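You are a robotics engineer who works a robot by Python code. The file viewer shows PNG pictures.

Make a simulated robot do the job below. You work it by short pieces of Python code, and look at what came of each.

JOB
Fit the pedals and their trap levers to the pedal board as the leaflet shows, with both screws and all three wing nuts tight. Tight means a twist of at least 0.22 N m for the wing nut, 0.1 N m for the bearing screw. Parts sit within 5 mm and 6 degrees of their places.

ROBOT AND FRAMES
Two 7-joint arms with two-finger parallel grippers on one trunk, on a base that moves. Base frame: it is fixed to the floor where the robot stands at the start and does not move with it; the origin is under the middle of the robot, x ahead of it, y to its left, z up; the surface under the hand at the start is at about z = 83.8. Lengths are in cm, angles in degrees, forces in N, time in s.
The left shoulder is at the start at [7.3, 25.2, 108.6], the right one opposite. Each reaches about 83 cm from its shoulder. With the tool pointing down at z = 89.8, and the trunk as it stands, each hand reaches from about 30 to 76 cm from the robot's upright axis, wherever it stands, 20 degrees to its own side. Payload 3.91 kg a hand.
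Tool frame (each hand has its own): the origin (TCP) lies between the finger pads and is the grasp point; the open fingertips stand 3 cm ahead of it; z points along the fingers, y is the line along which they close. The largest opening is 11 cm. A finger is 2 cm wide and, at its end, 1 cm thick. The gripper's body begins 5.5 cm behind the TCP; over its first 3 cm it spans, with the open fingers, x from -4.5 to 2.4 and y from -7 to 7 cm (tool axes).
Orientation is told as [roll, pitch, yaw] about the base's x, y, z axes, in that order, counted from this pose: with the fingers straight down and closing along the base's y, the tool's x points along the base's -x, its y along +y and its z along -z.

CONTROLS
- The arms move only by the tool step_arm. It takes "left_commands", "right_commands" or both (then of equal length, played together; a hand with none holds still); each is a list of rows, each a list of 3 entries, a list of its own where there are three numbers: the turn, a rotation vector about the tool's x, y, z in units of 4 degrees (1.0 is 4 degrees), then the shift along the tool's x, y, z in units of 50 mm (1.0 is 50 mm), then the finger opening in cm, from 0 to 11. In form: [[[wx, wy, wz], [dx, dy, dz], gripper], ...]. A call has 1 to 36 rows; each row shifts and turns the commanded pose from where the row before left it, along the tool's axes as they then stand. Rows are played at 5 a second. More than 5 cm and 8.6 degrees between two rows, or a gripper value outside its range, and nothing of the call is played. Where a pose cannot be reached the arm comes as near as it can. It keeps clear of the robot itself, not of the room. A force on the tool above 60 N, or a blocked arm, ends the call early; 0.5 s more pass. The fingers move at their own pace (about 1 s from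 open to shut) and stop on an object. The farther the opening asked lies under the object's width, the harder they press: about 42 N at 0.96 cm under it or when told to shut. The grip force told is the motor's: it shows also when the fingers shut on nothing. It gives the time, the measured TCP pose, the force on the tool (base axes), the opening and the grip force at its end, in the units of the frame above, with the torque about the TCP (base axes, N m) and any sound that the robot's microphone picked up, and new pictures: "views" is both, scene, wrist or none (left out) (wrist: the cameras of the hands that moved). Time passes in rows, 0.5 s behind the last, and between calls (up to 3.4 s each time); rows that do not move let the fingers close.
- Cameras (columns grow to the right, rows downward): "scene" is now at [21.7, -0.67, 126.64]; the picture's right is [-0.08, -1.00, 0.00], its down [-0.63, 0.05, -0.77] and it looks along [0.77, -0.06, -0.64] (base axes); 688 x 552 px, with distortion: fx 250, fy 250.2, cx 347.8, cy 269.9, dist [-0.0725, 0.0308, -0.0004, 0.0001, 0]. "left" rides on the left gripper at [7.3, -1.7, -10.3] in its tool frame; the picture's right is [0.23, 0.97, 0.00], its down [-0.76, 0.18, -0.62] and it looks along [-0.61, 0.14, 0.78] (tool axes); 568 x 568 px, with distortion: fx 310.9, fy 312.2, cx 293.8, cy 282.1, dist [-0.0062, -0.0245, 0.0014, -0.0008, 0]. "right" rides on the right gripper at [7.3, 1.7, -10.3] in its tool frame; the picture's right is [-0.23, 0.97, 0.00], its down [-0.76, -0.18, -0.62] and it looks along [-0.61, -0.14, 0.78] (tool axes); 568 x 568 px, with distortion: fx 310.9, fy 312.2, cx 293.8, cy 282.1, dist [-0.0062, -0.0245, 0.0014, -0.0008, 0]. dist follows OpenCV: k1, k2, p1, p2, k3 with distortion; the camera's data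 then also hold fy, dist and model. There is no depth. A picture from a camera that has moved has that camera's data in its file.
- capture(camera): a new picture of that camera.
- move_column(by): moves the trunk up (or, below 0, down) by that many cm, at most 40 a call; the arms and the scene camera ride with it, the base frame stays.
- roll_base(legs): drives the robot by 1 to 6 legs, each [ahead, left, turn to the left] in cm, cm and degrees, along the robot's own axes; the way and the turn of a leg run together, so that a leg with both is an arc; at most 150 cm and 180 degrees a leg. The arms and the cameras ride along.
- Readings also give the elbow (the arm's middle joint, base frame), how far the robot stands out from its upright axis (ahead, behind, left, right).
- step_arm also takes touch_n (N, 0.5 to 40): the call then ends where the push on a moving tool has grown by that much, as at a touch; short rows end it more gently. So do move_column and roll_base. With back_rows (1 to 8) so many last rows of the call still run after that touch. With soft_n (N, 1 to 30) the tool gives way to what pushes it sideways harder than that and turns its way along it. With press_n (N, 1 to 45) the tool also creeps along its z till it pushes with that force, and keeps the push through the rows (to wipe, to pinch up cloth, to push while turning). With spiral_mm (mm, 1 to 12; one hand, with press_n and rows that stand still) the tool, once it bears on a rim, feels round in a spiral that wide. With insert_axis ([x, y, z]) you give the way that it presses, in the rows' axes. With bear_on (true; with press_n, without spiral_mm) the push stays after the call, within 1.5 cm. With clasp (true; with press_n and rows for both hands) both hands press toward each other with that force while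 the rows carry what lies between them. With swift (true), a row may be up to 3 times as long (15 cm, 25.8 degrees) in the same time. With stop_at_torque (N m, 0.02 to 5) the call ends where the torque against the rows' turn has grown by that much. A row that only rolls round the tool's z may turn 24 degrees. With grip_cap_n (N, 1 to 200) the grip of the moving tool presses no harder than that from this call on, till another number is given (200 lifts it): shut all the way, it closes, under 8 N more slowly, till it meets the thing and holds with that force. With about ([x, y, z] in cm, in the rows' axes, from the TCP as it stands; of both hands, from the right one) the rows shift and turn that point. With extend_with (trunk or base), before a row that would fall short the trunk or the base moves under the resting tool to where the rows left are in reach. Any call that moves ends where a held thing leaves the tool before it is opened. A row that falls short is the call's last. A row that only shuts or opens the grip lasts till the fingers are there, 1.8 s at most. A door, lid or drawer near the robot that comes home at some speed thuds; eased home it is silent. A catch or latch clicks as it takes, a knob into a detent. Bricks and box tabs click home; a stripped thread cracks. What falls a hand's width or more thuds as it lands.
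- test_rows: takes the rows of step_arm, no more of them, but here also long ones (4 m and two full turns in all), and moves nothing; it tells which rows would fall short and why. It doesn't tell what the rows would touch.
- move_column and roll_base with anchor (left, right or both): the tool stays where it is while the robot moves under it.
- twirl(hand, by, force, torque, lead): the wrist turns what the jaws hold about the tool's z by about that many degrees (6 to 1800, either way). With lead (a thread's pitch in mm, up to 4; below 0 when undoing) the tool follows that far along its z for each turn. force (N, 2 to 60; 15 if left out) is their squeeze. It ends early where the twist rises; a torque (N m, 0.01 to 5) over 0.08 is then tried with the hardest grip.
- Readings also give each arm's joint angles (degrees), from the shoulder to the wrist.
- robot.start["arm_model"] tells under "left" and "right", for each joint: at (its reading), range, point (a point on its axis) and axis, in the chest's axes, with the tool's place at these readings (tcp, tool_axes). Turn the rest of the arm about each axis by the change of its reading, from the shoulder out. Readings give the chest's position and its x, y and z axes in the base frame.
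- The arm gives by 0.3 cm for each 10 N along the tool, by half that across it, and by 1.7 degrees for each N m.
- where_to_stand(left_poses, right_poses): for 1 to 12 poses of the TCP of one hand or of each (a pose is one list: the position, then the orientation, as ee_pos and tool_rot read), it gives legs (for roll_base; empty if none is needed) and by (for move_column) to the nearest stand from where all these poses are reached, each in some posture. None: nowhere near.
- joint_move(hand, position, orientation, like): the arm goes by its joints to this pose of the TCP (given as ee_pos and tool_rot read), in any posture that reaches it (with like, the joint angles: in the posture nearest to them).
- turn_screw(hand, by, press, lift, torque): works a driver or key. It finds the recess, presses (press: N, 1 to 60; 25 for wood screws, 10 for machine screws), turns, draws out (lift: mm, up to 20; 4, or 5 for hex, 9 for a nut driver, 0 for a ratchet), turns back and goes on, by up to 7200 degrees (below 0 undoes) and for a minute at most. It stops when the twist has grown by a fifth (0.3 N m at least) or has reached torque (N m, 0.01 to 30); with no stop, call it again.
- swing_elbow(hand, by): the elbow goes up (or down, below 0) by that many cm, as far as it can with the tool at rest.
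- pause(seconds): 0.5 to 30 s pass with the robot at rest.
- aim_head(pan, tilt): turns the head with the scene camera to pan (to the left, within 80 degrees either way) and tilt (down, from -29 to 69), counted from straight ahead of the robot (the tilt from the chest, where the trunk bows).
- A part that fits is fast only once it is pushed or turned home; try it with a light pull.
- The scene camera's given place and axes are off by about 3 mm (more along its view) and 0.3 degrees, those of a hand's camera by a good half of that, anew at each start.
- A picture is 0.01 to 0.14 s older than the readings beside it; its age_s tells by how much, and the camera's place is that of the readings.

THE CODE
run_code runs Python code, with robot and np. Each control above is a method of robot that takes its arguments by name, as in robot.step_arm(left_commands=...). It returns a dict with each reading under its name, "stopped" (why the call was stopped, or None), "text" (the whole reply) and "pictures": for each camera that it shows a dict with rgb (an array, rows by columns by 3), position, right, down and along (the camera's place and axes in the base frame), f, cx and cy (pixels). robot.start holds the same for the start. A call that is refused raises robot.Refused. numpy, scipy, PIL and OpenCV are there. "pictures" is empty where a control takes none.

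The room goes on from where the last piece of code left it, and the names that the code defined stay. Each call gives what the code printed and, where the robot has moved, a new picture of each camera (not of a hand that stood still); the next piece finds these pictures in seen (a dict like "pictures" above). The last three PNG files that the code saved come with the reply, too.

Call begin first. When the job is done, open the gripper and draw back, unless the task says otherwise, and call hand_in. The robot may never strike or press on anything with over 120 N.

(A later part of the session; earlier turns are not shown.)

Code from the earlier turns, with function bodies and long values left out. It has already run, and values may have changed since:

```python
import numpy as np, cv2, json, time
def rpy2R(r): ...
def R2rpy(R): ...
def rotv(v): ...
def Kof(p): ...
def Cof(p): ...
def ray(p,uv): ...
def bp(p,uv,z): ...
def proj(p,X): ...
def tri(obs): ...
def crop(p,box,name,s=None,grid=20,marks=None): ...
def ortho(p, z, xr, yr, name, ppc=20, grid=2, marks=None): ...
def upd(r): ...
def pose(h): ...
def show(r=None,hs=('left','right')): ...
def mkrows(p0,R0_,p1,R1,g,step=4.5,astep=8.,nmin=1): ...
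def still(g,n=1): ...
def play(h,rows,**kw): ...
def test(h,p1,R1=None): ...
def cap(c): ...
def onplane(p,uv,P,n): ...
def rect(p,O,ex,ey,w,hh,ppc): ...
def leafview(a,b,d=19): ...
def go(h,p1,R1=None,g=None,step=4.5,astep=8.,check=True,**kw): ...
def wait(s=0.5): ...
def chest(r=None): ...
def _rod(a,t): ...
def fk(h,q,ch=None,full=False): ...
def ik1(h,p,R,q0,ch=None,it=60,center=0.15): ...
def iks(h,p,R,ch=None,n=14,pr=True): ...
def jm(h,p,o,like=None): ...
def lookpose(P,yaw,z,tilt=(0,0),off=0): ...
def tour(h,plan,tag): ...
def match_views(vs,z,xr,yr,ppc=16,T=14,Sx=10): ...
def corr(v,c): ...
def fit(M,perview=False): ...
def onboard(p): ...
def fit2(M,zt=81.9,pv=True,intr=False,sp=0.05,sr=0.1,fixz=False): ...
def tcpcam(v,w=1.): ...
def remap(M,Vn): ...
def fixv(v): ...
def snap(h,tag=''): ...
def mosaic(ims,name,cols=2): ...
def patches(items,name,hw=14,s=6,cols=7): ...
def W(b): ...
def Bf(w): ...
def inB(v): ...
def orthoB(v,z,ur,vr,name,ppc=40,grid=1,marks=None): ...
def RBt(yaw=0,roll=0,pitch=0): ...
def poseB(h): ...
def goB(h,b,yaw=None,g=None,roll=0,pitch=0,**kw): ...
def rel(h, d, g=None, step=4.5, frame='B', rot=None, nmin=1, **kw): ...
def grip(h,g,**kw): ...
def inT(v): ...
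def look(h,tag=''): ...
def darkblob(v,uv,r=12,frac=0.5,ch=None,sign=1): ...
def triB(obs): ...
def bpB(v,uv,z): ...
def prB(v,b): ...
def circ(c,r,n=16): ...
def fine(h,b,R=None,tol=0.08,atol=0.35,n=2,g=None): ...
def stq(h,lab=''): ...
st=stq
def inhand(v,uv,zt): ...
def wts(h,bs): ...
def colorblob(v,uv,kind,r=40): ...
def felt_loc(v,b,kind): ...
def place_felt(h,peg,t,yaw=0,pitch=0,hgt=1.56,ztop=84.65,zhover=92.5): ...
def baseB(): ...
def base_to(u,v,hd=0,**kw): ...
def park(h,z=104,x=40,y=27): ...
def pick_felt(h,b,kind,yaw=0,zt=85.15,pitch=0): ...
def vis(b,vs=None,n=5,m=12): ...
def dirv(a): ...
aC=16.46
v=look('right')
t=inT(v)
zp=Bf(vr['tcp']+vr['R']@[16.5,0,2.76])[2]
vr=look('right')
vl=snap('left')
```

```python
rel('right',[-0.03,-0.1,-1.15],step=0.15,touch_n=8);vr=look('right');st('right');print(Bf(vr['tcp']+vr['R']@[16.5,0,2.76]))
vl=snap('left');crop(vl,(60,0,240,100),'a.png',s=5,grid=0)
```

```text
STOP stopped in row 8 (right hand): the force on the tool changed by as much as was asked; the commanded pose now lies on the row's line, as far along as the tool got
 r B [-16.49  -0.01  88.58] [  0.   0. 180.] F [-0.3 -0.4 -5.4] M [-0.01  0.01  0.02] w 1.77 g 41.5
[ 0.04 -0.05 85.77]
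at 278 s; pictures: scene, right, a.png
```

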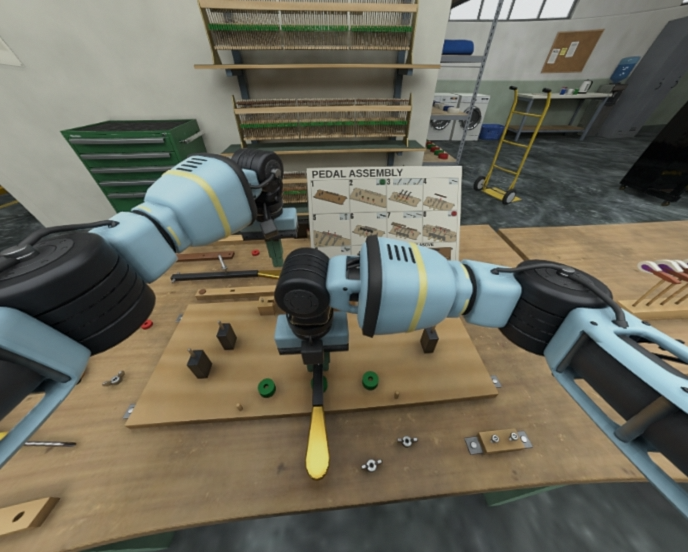

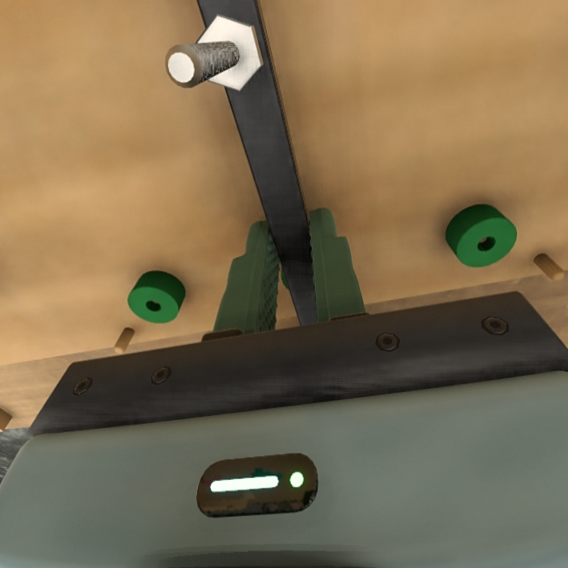

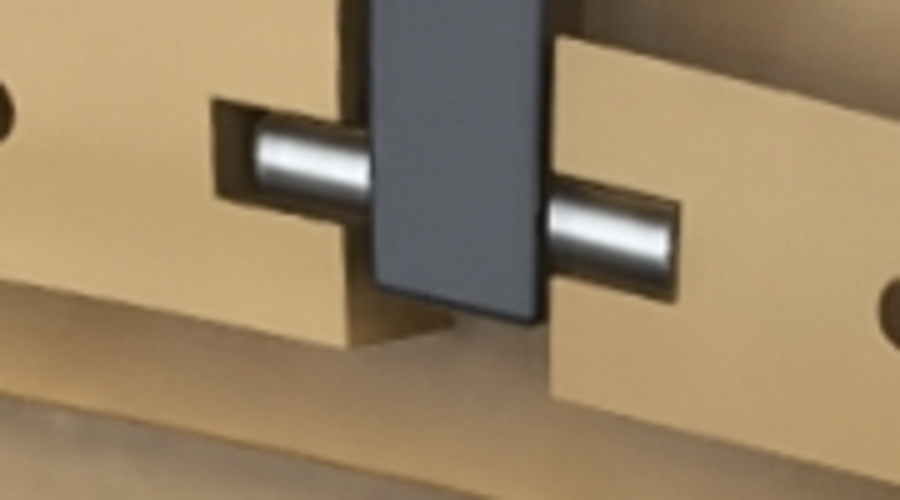

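```python
rel('right',[0,0,-0.13]);wait();st('right')
grip('right',4);vr=look('right');st('right')
rel('right',[0,0,11],step=2.5);vr2=look('right')
vl=snap('left');crop(vl,(60,0,240,100),'a.png',s=4,grid=0)
orthoB(vr2,86.3,(-26,-2),(-6,6),'b.png',ppc=35,grid=1)
```

```text
r B [-16.51  -0.01  88.59] [  0.    0.1 179.9] F [ 1.7  0.5 -2.5] M [-0.01 -0.01  0.01] w 1.77 g 41.8
 r B [-16.51  -0.    88.58] [  0.   0. 180.] F [ 0.1 -0.4 -0.2] M [-0.01 -0.02  0.  ] w 3.97 g 0.0
at 283 s; pictures: scene, right, a.png, b.png
```

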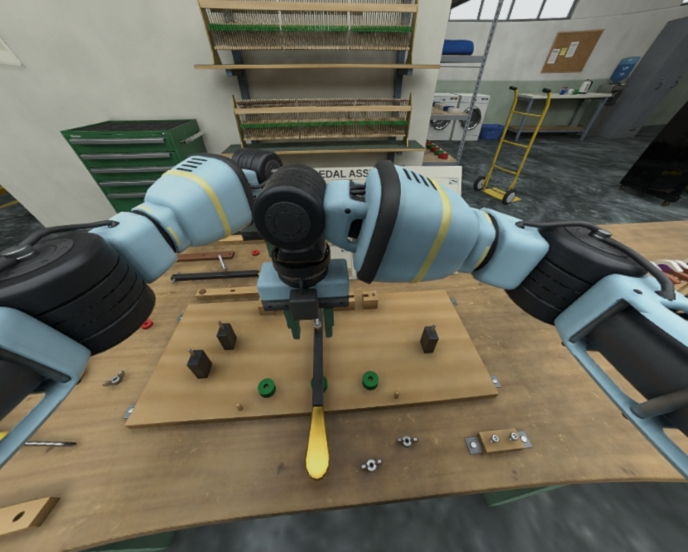

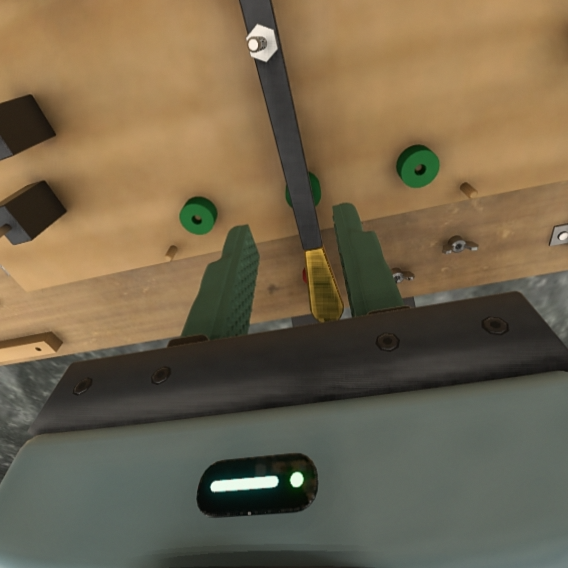

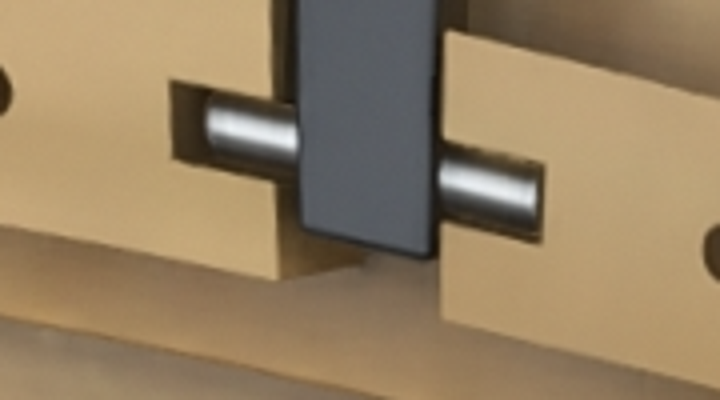

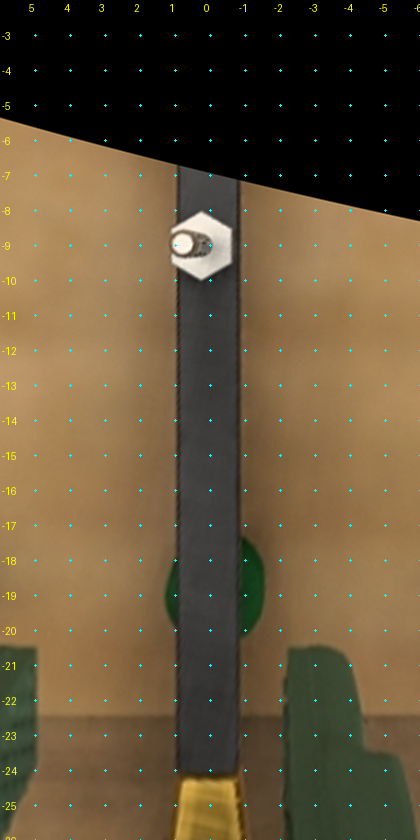

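```python
goB('left',[-6,24,102],0,g=11);goB('right',[-20,-25,102],90,g=0);park('right',z=103,x=40,y=25)
base_to(-57,20,0)
goB('left',[0,50,99],100);goB('left',[0,55,97],196);v=look('left');show(hs=['left'])
orthoB(v,83.0,(-18,12),(46,62),'a.png',ppc=32,grid=1)
```

```text
off right [0.13 0.09 0.3 ] 0.6
base [-56.83  19.85   0.17] None []
t 299.7 stopped: None
  left [67.95, 17.93, 96.88] [0.0, -0.1, -169.8] F [0.2, -0.3, -0.2] M [-0.02, -0.01, 0.01] w 11.0 g 0.1 q [112.1, 51.2, -76.3, 85.0, -94.2, 99.0, 48.9] el [42.26, 34.73, 111.21]
at 300 s; pictures: scene, right, left, a.png
```

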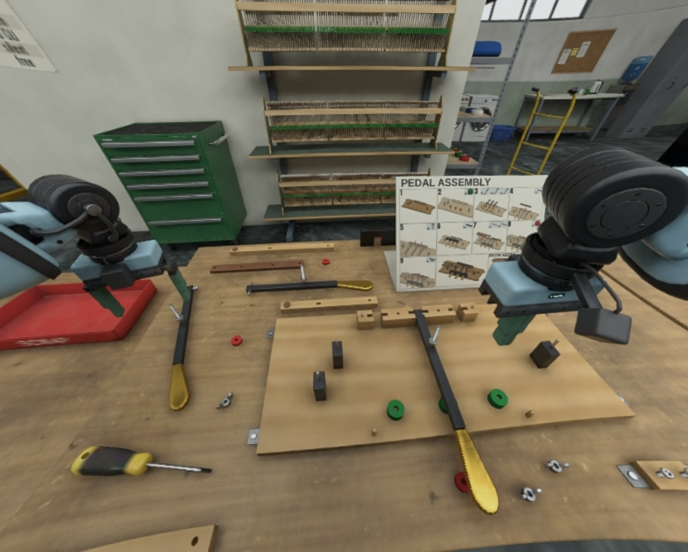

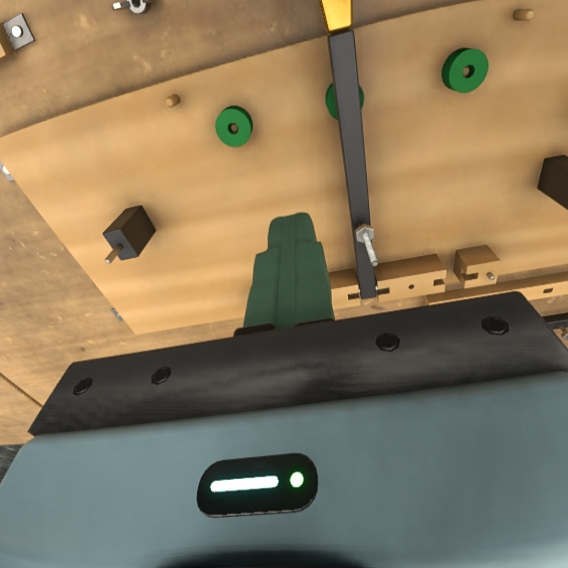

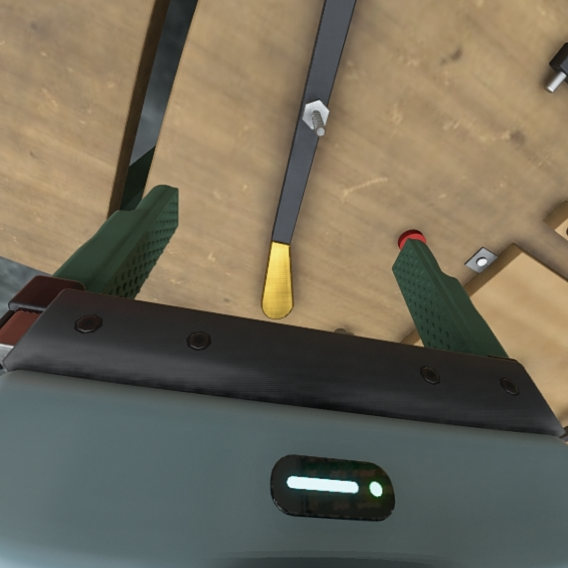

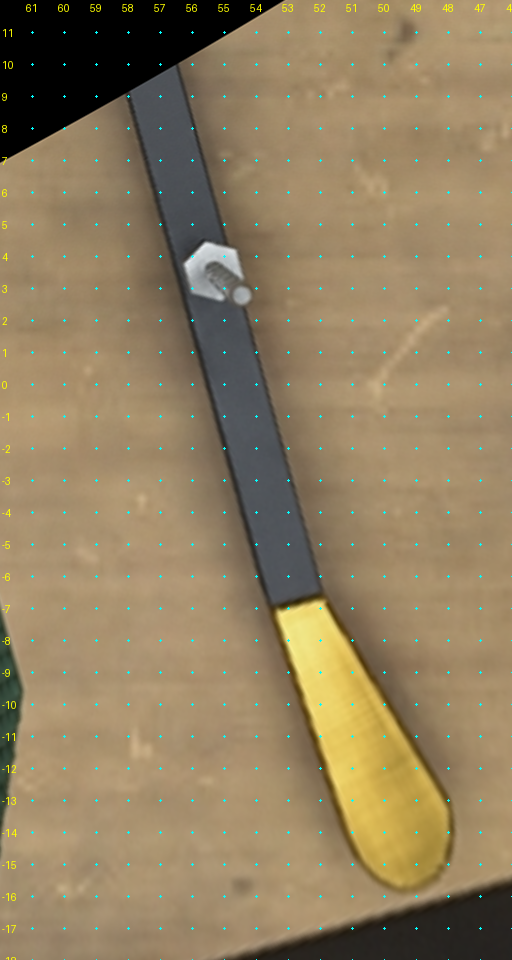

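```python
print('collar',bpB(v,(316,114),85.3))
def pick_bar(h,T,yaw,g=4.5,zup=97,lift=2,R=None,**kw):
    T=np.array(T,float)
    goB(h,[T[0],T[1],zup],yaw,g=g,**kw)
    goB(h,T+[0,0,3],yaw,**kw);goB(h,T+[0,0,0.4],yaw,step=1.3,**kw)
    v=fine(h,T,RBt(yaw,kw.get('roll',0),kw.get('pitch',0)),n=3);print(Bf(v['tcp']),T);st(h)
    grip(h,0,grip_cap_n=200);v0=look(h);st(h,'grip')
    rel(h,[0,0,lift],step=0.7);v=look(h);st(h,'lift')
    return v0,v
aA=195.6;T=np.array([-6.78,52.72,85.05])-7.4*dirv(aA)
g0,v=pick_bar('left',T,aA)
mosaic([g0['rgb'][:350],v['rgb'][:350]],'a.png')
```

```text
collar [ 3.86 55.63 85.3 ]
[ 0.32 54.76 85.09] [ 0.35 54.71 85.05]
 l B [ 0.4  54.77 85.08] [  -0.1    0.1 -164.2] F [ 0.5 -0.2 -0.2] M [ 0.    0.   -0.01] w 4.46 g 0.1
grip l B [ 0.4  54.79 85.08] [  -0.1    0.1 -164.2] F [0.1 0.4 0.1] M [ 0.01 -0.02 -0.04] w 1.78 g 41.8
lift l B [ 0.26 54.75 86.88] [  -0.1    0.2 -164.2] F [-0.7  0.8 -8.1] M [ 0.05 -0.06  0.02] w 1.78 g 42.1
at 310 s; pictures: scene, left, a.png
```

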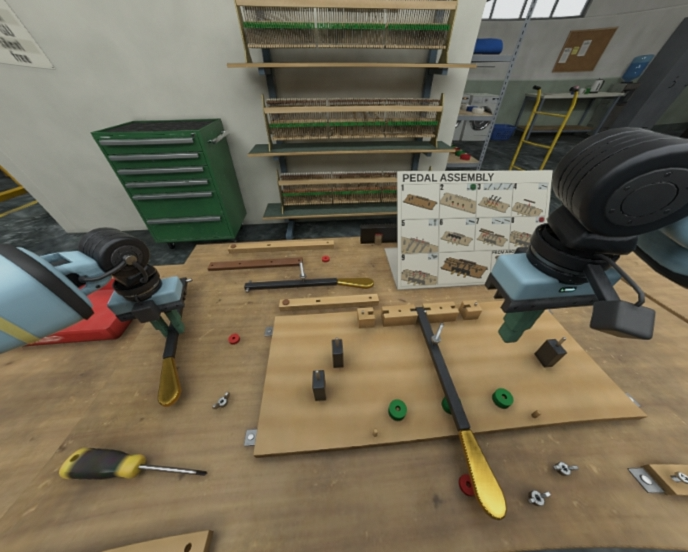

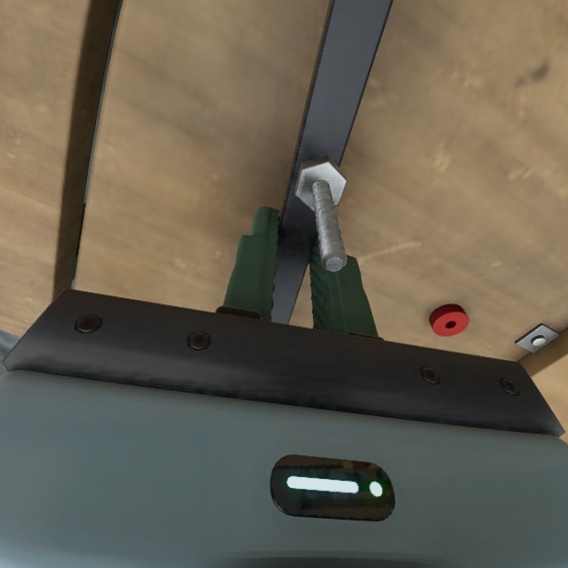

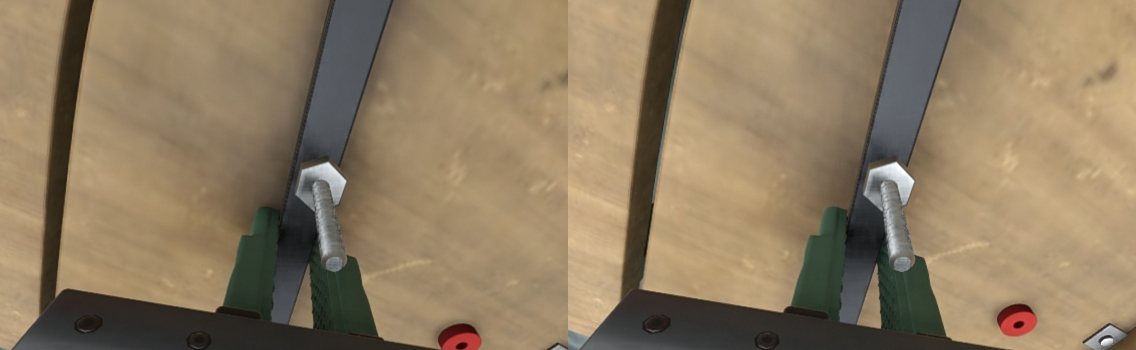

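```python
t=inT(v);c=bp(t,(321,186),-0.21);print('collar',c,'tip',bp(t,(334,263),-4.77))
pinT=np.array([c[0]+13.0,0,2.69])
rel('left',[0,0,13],step=2.5);goB('left',[-10,40,100],180,step=3)
base_to(-62,-12,0)
goB('left',[-pinT[0],-9.5,100],180,step=3);goB('left',[-pinT[0],-9.5,91],180,step=2.5)
vl=fine('left',[-pinT[0],-9.5,90.7],RBt(180),atol=0.15,n=3);pin=Bf(vl['tcp']+vl['R']@pinT);print(pin)
goB('right',[3,-30,103],0,g=0);goB('right',[5,-19,96],0);vr=look('right')
orthoB(vr,pin[2],(-3,3),(-14.5,-4.5),'a.png',ppc=80,grid=1,marks=[(0,-9.5+2.15),(0,-9.5-2.15),(1,-9.5+0.88),(1,-9.5-0.88)]);print(Bf(vr['position']))
```

```text
collar [ 3.73  0.05 -0.21] tip [ 3.8  -0.01 -4.77]
base [-61.94 -12.3   -0.03] None []
[ 0.01 -9.59 88.14]
  off right [-0.28  0.1  -0.08] 0.3
  off right [ 0.33 -0.28 -0.09] 0.4
[ -2.18 -17.42 106.41]
at 327 s; pictures: scene, right, left, a.png
```

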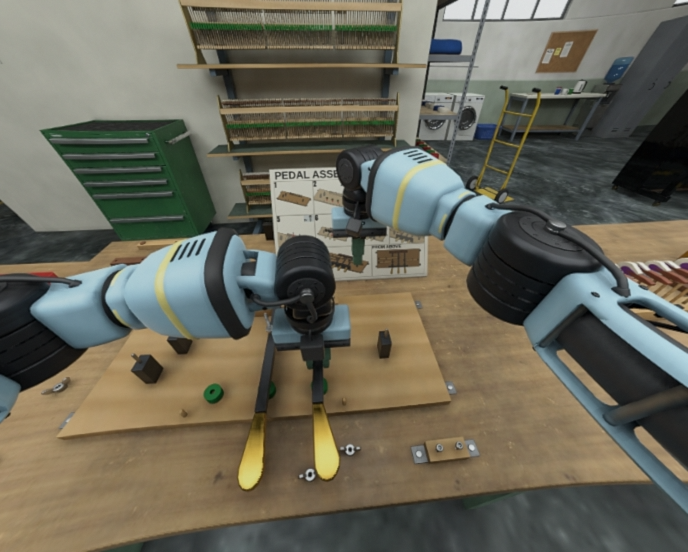

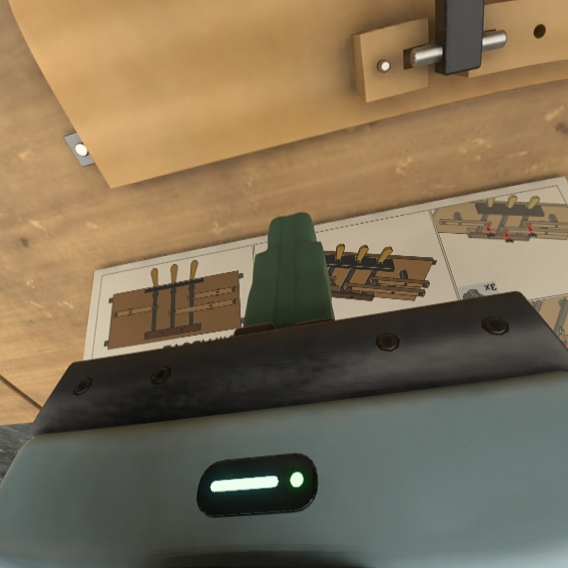

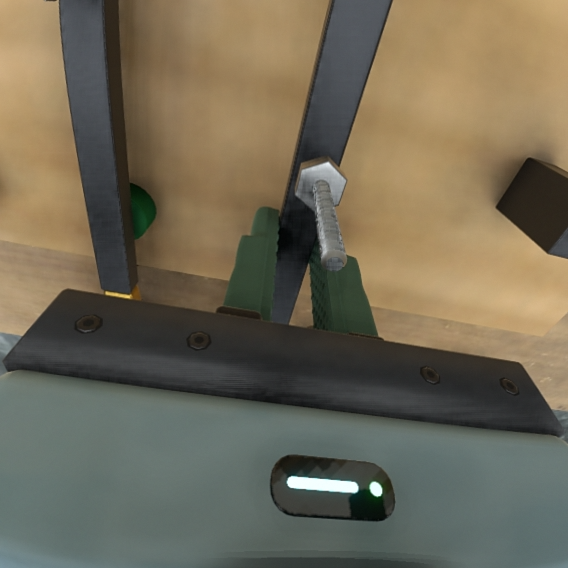

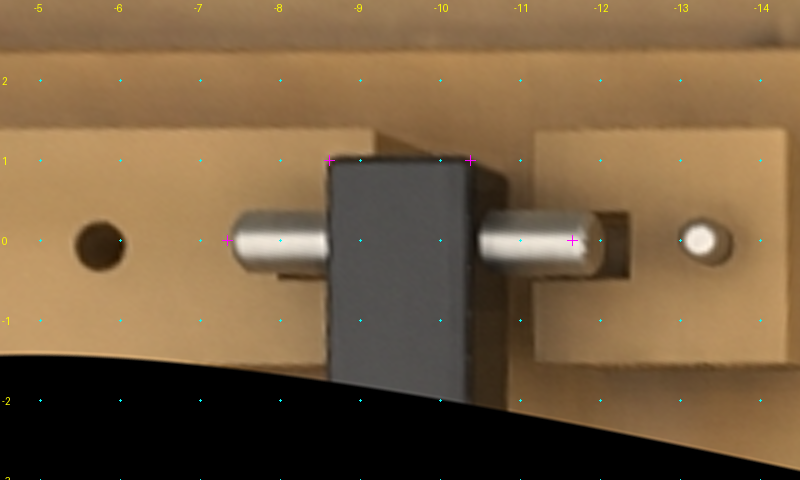

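```python
rel('left',[0.07,0.09,-0.3])
rel('left',[0,0,-2.1],step=0.15,touch_n=7);vl=look('left');st('left');print(Bf(vl['tcp']+vl['R']@pinT))
vr=snap('right');crop(vr,(370,0,550,100),'a.png',s=5,grid=0)
```

```text
l B [-16.73  -9.36  88.41] [   0.     0.3 -179.9] F [ 2.1 -0.4 -6.2] M [-0.03 -0.21  0.03] w 1.78 g 42.2
[ 0.03 -9.4  85.85]
at 332 s; pictures: scene, left, a.png
```

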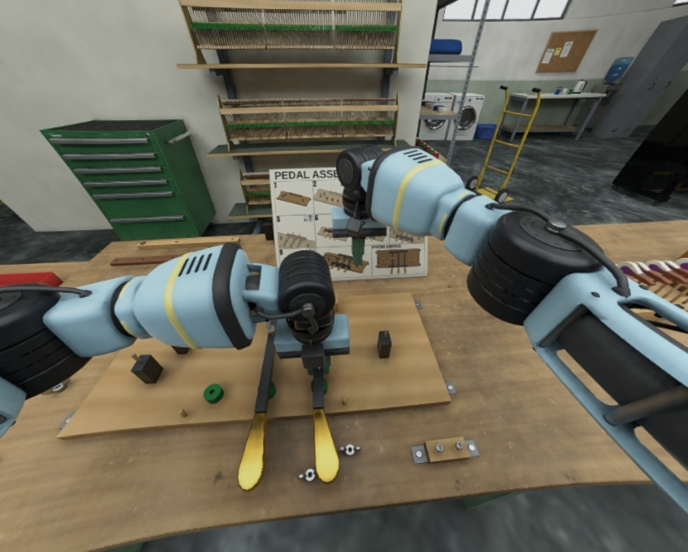

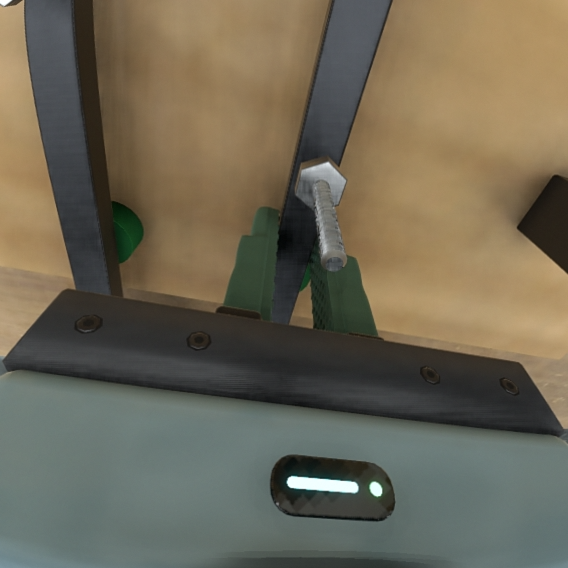

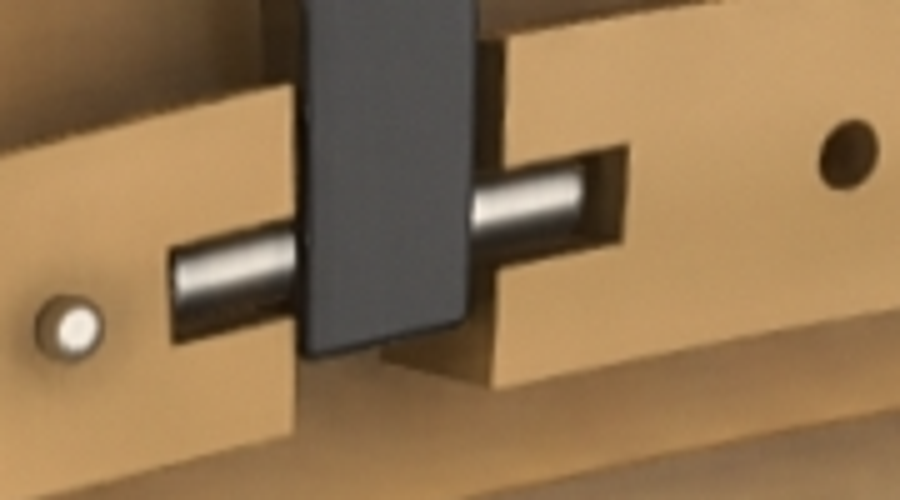

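```python
rel('left',[0,-0.08,-0.12]);wait();st('left')
grip('left',4);wait();vr=snap('right');crop(vr,(370,0,550,100),'a.png',s=3,grid=0)
goB('right',[-2,-32,103],0);park('right',z=103,x=40,y=27)
rel('left',[0,0,12],step=2.5);vl=look('left')
orthoB(vl,86.3,(-26,-6),(-15,5),'b.png',ppc=30,grid=1)
```

```text
l B [-16.73  -9.38  88.4 ] [  -0.2    0.2 -179.9] F [ 2.2  2.9 -1.8] M [ 0.06 -0.06  0.01] w 1.78 g 42.3
at 339 s; pictures: scene, right, left, a.png, b.png
```

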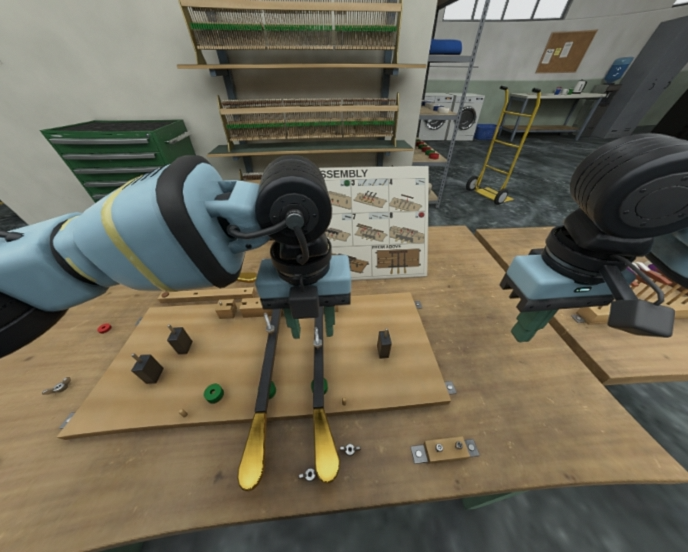

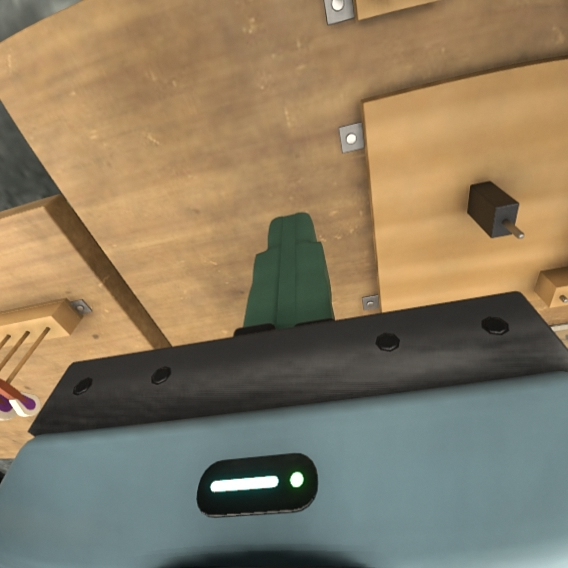

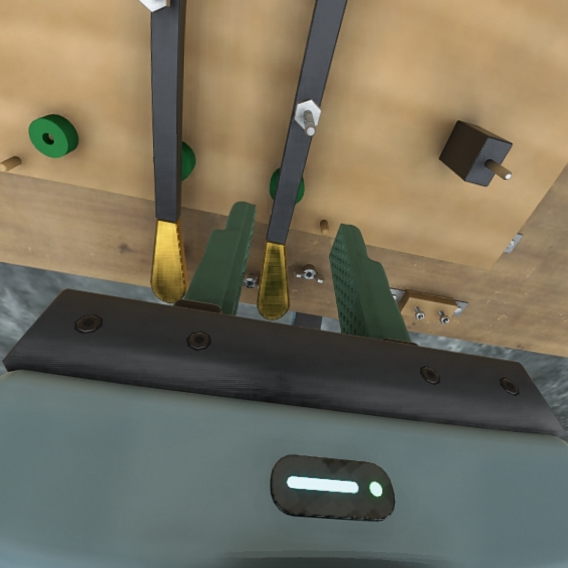

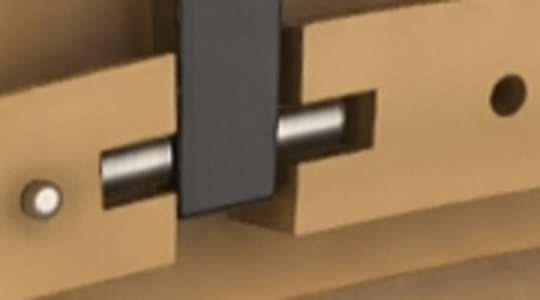

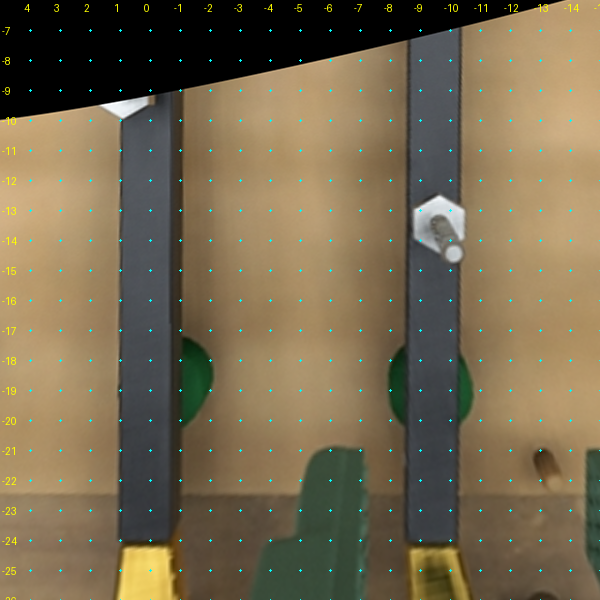

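```python
goB('left',[-18,8,102],180)
base_to(-50,-2,0)
goB('left',[5,25,100],230);goB('left',[15,26,97],270,g=11);v=look('left');show(hs=['left'])
orthoB(v,83.0,(10,21),(6,36),'a.png',ppc=36,grid=1)
```

```text
base [-49.87  -2.42  -0.23] None []
t 345.6 stopped: None
  left [79.92, -12.49, 96.8] [0.0, 0.4, -95.7] F [-0.2, -0.9, 0.0] M [0.04, 0.05, -0.03] w 11.0 g 0.0 q [120.9, 31.5, -85.5, 60.5, -91.5, 96.0, 118.9] el [52.96, 2.19, 112.93]
at 346 s; pictures: scene, right, left, a.png
```

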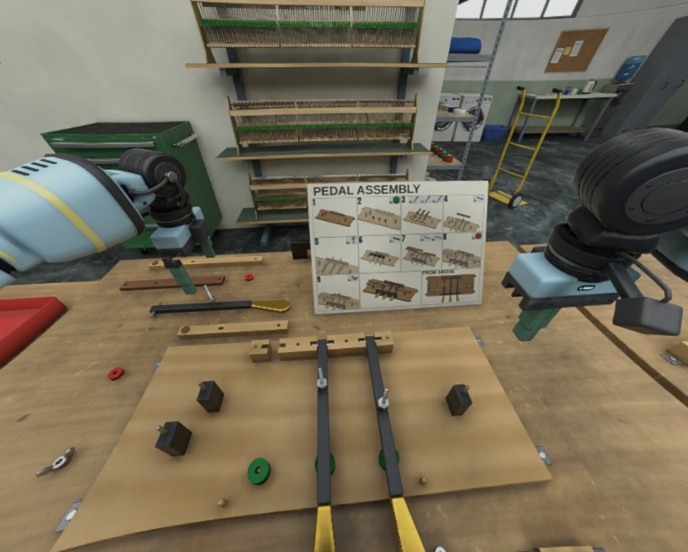

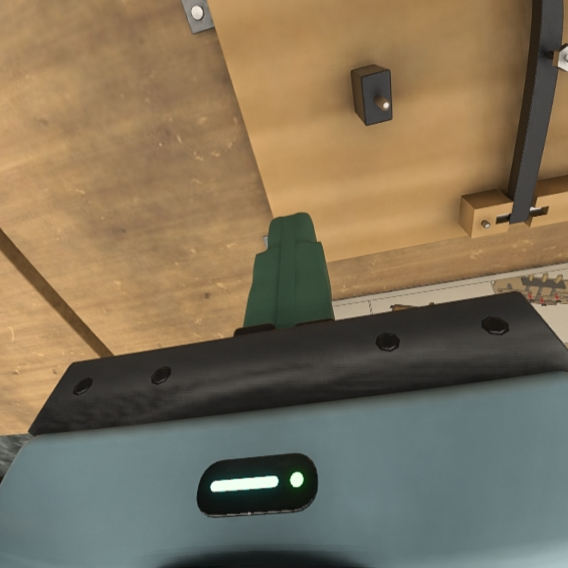

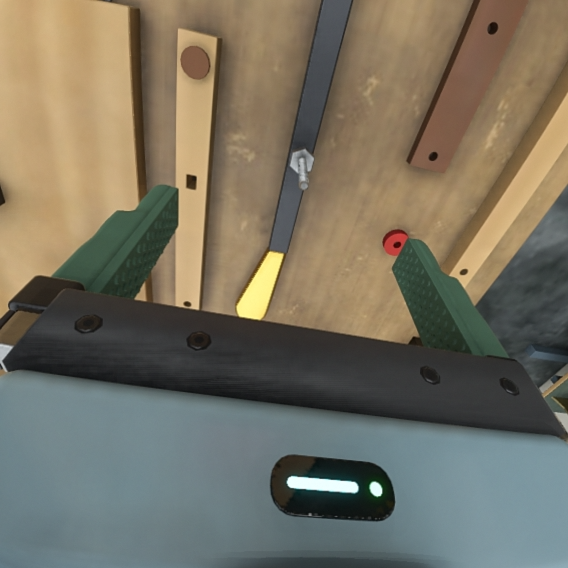

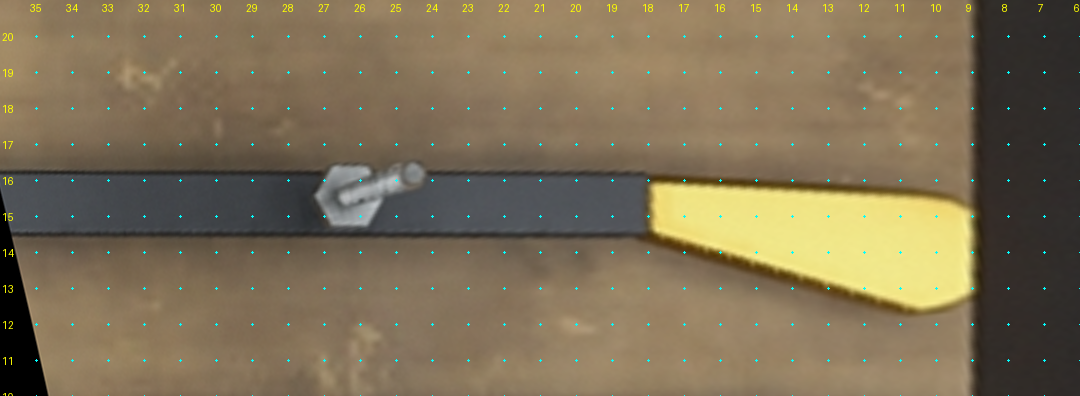

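```python
g0,v=pick_bar('left',[15.35,24.5,85.05],270)
mosaic([g0['rgb'][:350],v['rgb'][:350]],'a.png')
```

```text
[15.34 24.49 85.06] [15.35 24.5  85.05]
 l B [15.41 24.55 85.03] [ -0.1   0.2 -89.9] F [ 0.3 -0.1  0.5] M [-0.01  0.01 -0.01] w 4.47 g 0.1
grip l B [15.39 24.55 85.03] [ -0.1   0.2 -89.9] F [-1.1  0.1  0.5] M [-0.01 -0.04  0.04] w 1.76 g 42.5
lift l B [15.44 24.46 87.03] [ -0.1   0.2 -89.9] F [-0.2  0.1 -7.6] M [ 0.01 -0.02  0.02] w 1.76 g 41.9
at 354 s; pictures: scene, left, a.png
```

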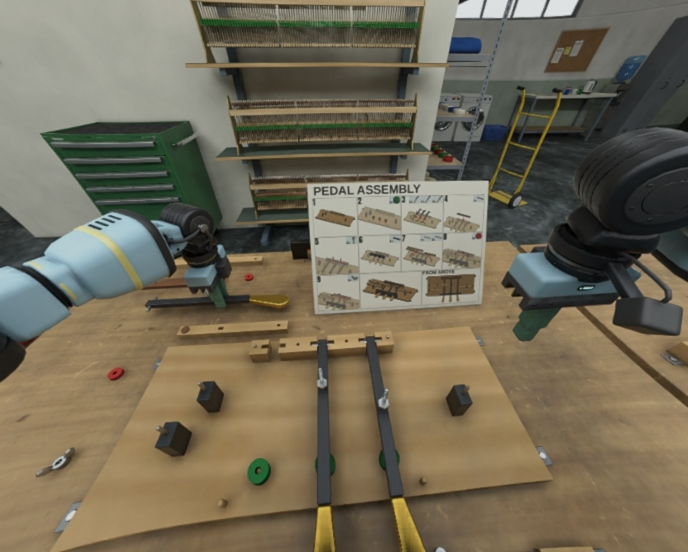

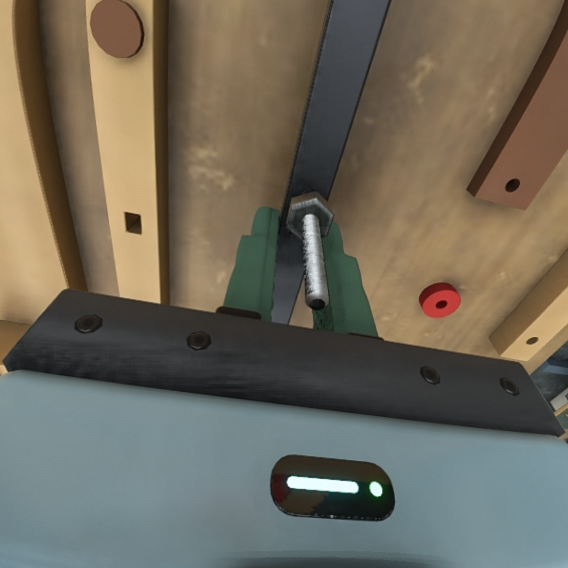

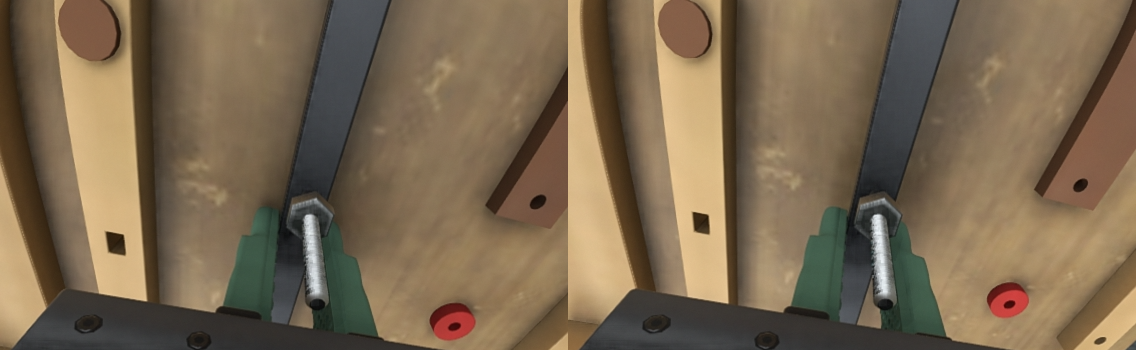

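```python
t=inT(v);c=bp(t,(311,219),-0.24);print('collar',c,'tip',bp(t,(316.5,302.5),-4.8))
pinT=np.array([c[0]+15.0,0,2.66])
rel('left',[-1,1,13],step=2.5);goB('left',[3,28,100],270,step=3);goB('left',[-2,28,100],180,step=3,astep=6)
base_to(-62,2,0)
goB('left',[-pinT[0],9.5,100],180,step=3);goB('left',[-pinT[0],9.5,91],180,step=2.5)
vl=fine('left',[-pinT[0],9.5,90.7],RBt(180),atol=0.15,n=3);pin=Bf(vl['tcp']+vl['R']@pinT);print(pin)
goB('right',[3,-14,103],0,g=0);goB('right',[5,1,97],0);vr=look('right')
def slotview(vr,zp,v0):
    c=Bf(vr['position']);k=(zp-86.8)/(c[2]-86.8);hv=np.sign(v0)*4.75 if v0 else 4.75
    a,d=darkblob(vr,prB(vr,[0,hv,86.8]),r=10);print('camera error at hole',bpB(vr,a,86.8)-[0,hv,86.8])
    orthoB(vr,zp,(-3,3),(v0-5,v0+5),'a.png',ppc=80,grid=1,marks=[(0,v0+2.3),(0,v0-2.3),(1,v0+0.88),(1,v0-0.88)])
slotview(vr,pin[2],9.5)
```

```text
collar [ 2.5   0.03 -0.24] tip [ 2.65 -0.08 -4.8 ]
base [-61.87   2.47  -0.13] None []
[-0.04  9.3  88.13]
Traceback (most recent call last):
  File "code63", line 8, in <module>
    goB('right',[3,-14,103],0,g=0);goB('right',[5,1,97],0);vr=look('right')
                                   ~~~^^^^^^^^^^^^^^^^^^^^
RuntimeError: right hand would fall short: row 4 (row 4: the arm is stretched; short by 1.9 cm and 0.0 degrees; no clear posture reaches the last pose from here; it does with the base 10.0 cm ahead and 0.0 to the left; it does with the tool turned by [19.0, -23.0, 0.0] degrees about the base axes; with extend_with the robot looks for a place from which the rows are in reach)
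at 372 s; pictures: scene, right, left
```

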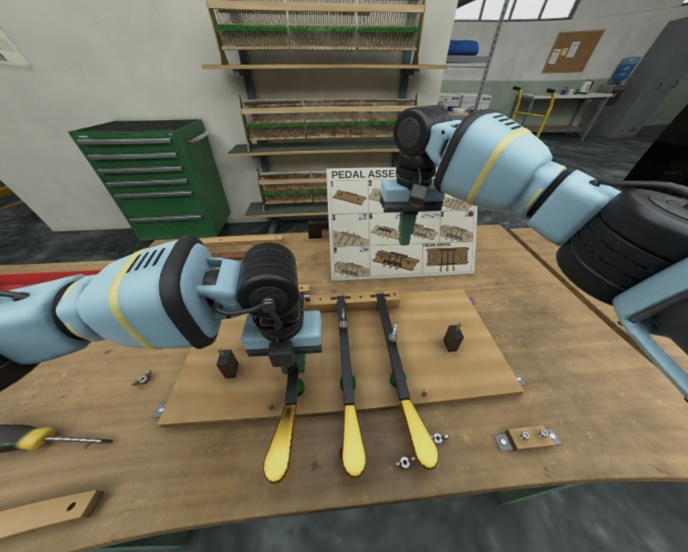

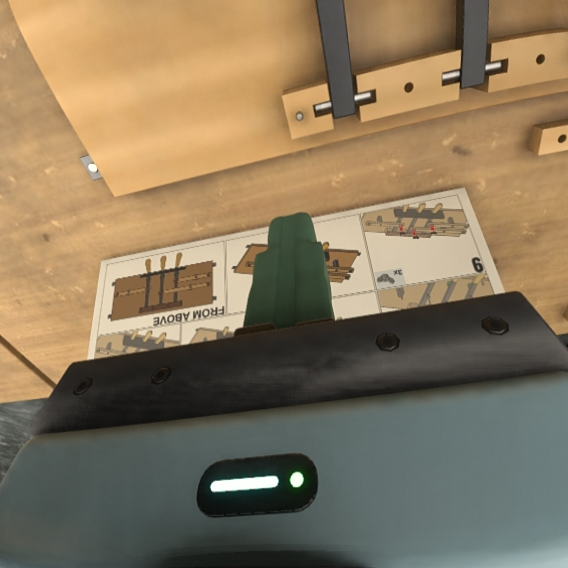

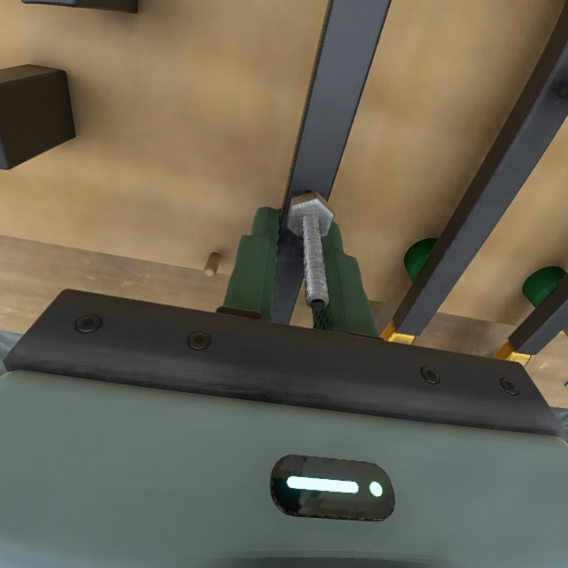

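```python
goB('right',[2,-1,96],0);vr=look('right')
def slotview(vr,zp,v0):
    c=Bf(vr['position']);hv=np.sign(v0)*4.75 if v0 else 4.75
    a,d=darkblob(vr,prB(vr,[0,hv,86.8]),r=10);print('camera error at hole',bpB(vr,a,86.8)-[0,hv,86.8])
    orthoB(vr,zp,(-3,3),(v0-5,v0+5),'a.png',ppc=80,grid=1,marks=[(0,v0+2.3),(0,v0-2.3),(1,v0+0.88),(1,v0-0.88)])
vl=look('left');pin=Bf(vl['tcp']+vl['R']@pinT);print(pin)
slotview(vr,pin[2],9.5)
```

```text
[-0.02  9.39 88.13]
camera error at hole [-0.01 -0.04 -0.  ]
at 375 s; pictures: scene, right, a.png
```

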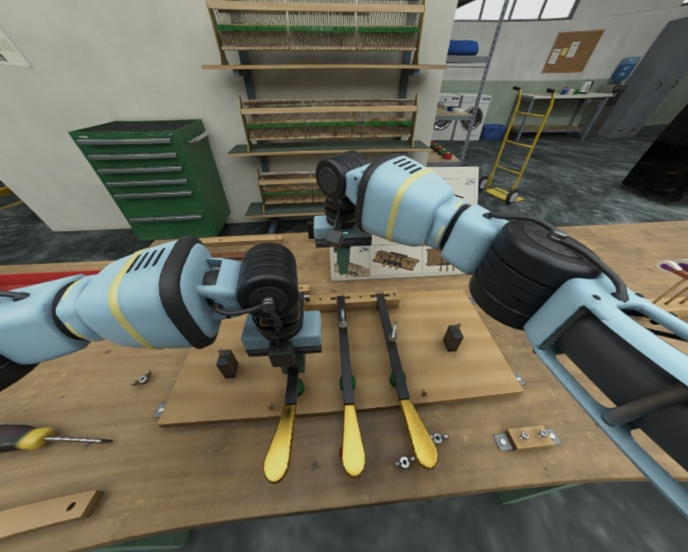

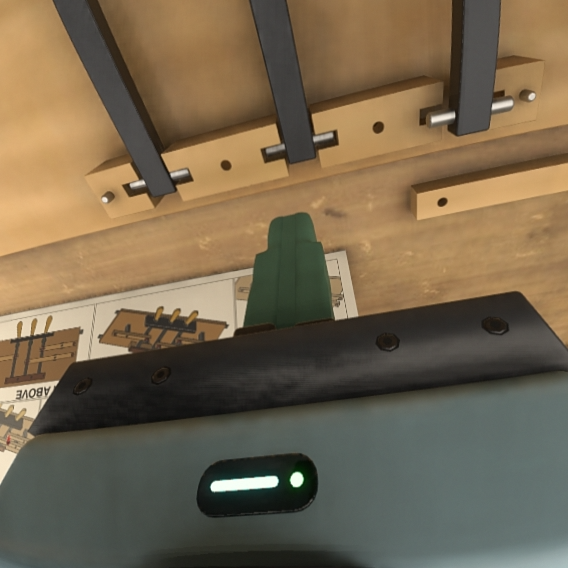

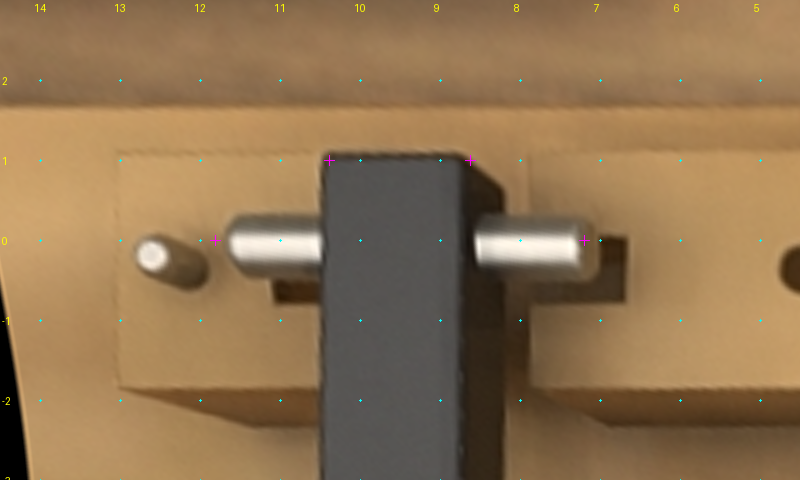

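```python
rel('left',[0.04,0.1,-0.3])
rel('left',[0,0,-2.2],step=0.15,touch_n=7);vl=look('left');st('left');print(Bf(vl['tcp']+vl['R']@pinT))
vr=snap('right');crop(vr,(380,50,560,150),'a.png',s=4,grid=0)
```

```text
STOP stopped in row 15 (left hand): the force on the tool changed by as much as was asked; the commanded pose now lies on the row's line, as far along as the tool got
 l B [-17.36   9.59  88.51] [ -0.1   0.2 179.6] F [ 0.9 -0.7 -6.2] M [-0.06 -0.05  0.01] w 1.76 g 42.3
[ 0.1   9.48 85.91]
at 379 s; pictures: scene, left, a.png
```

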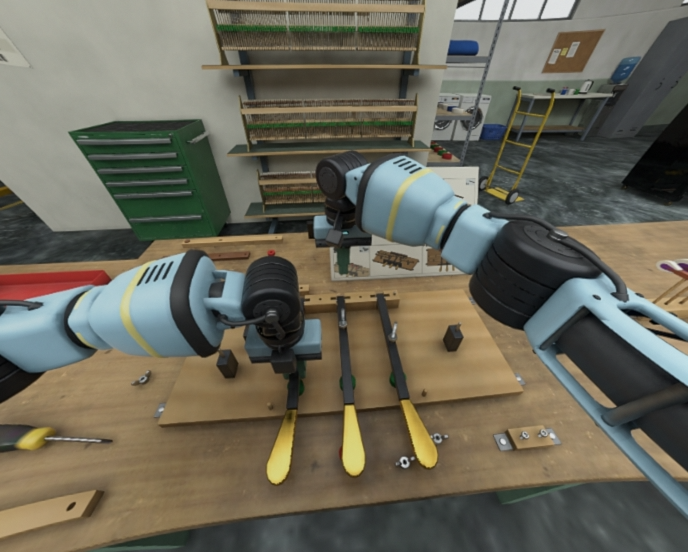

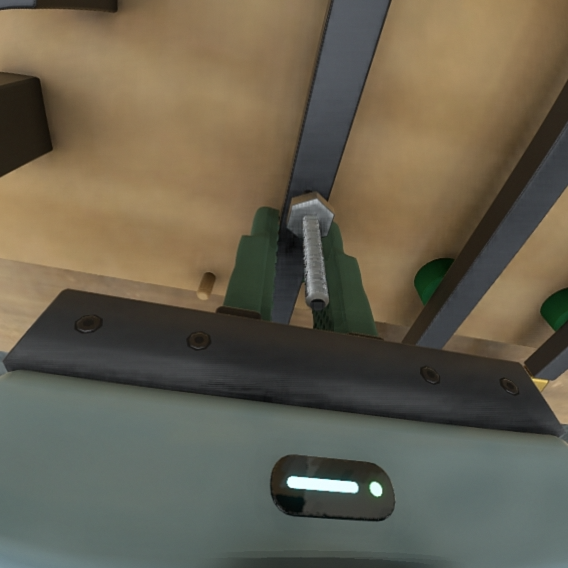

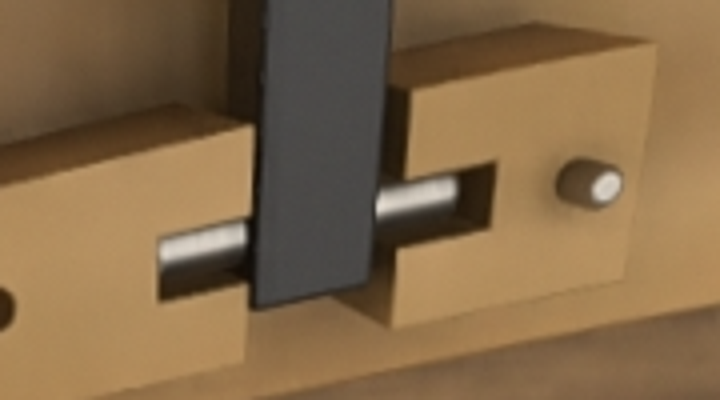

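```python
rel('left',[-0.03,-0.04,-0.14]);wait();st('left')
grip('left',4);wait();vr=snap('right');crop(vr,(70,40,560,240),'a.png',s=2,grid=0)
goB('right',[-4,-20,103],0);park('right',z=103,x=38,y=27)
rel('left',[0,0,12],step=2.5);vl=look('left')
orthoB(vl,86.3,(-26,-6),(-5,15),'b.png',ppc=25,grid=1)
goB('left',[-17,25,102],180)
base_to(-48,14,-15)
print(test('left',W([25.2,41.9,85]),RBt(90)),test('left',W([25.2,41.9,95]),RBt(90)),test('left',W([25.2,41.9,95]),RBt(270)))
```

```text
l B [-17.34   9.54  88.5 ] [ -0.2   0.2 179.6] F [ 0.5  1.7 -3.3] M [ 0.04 -0.06  0.05] w 1.76 g 41.9
base [-48.58  14.05 -14.83] None []
every row is in reach every row is in reach every row is in reach
at 391 s; pictures: scene, right, left, a.png, b.png
```

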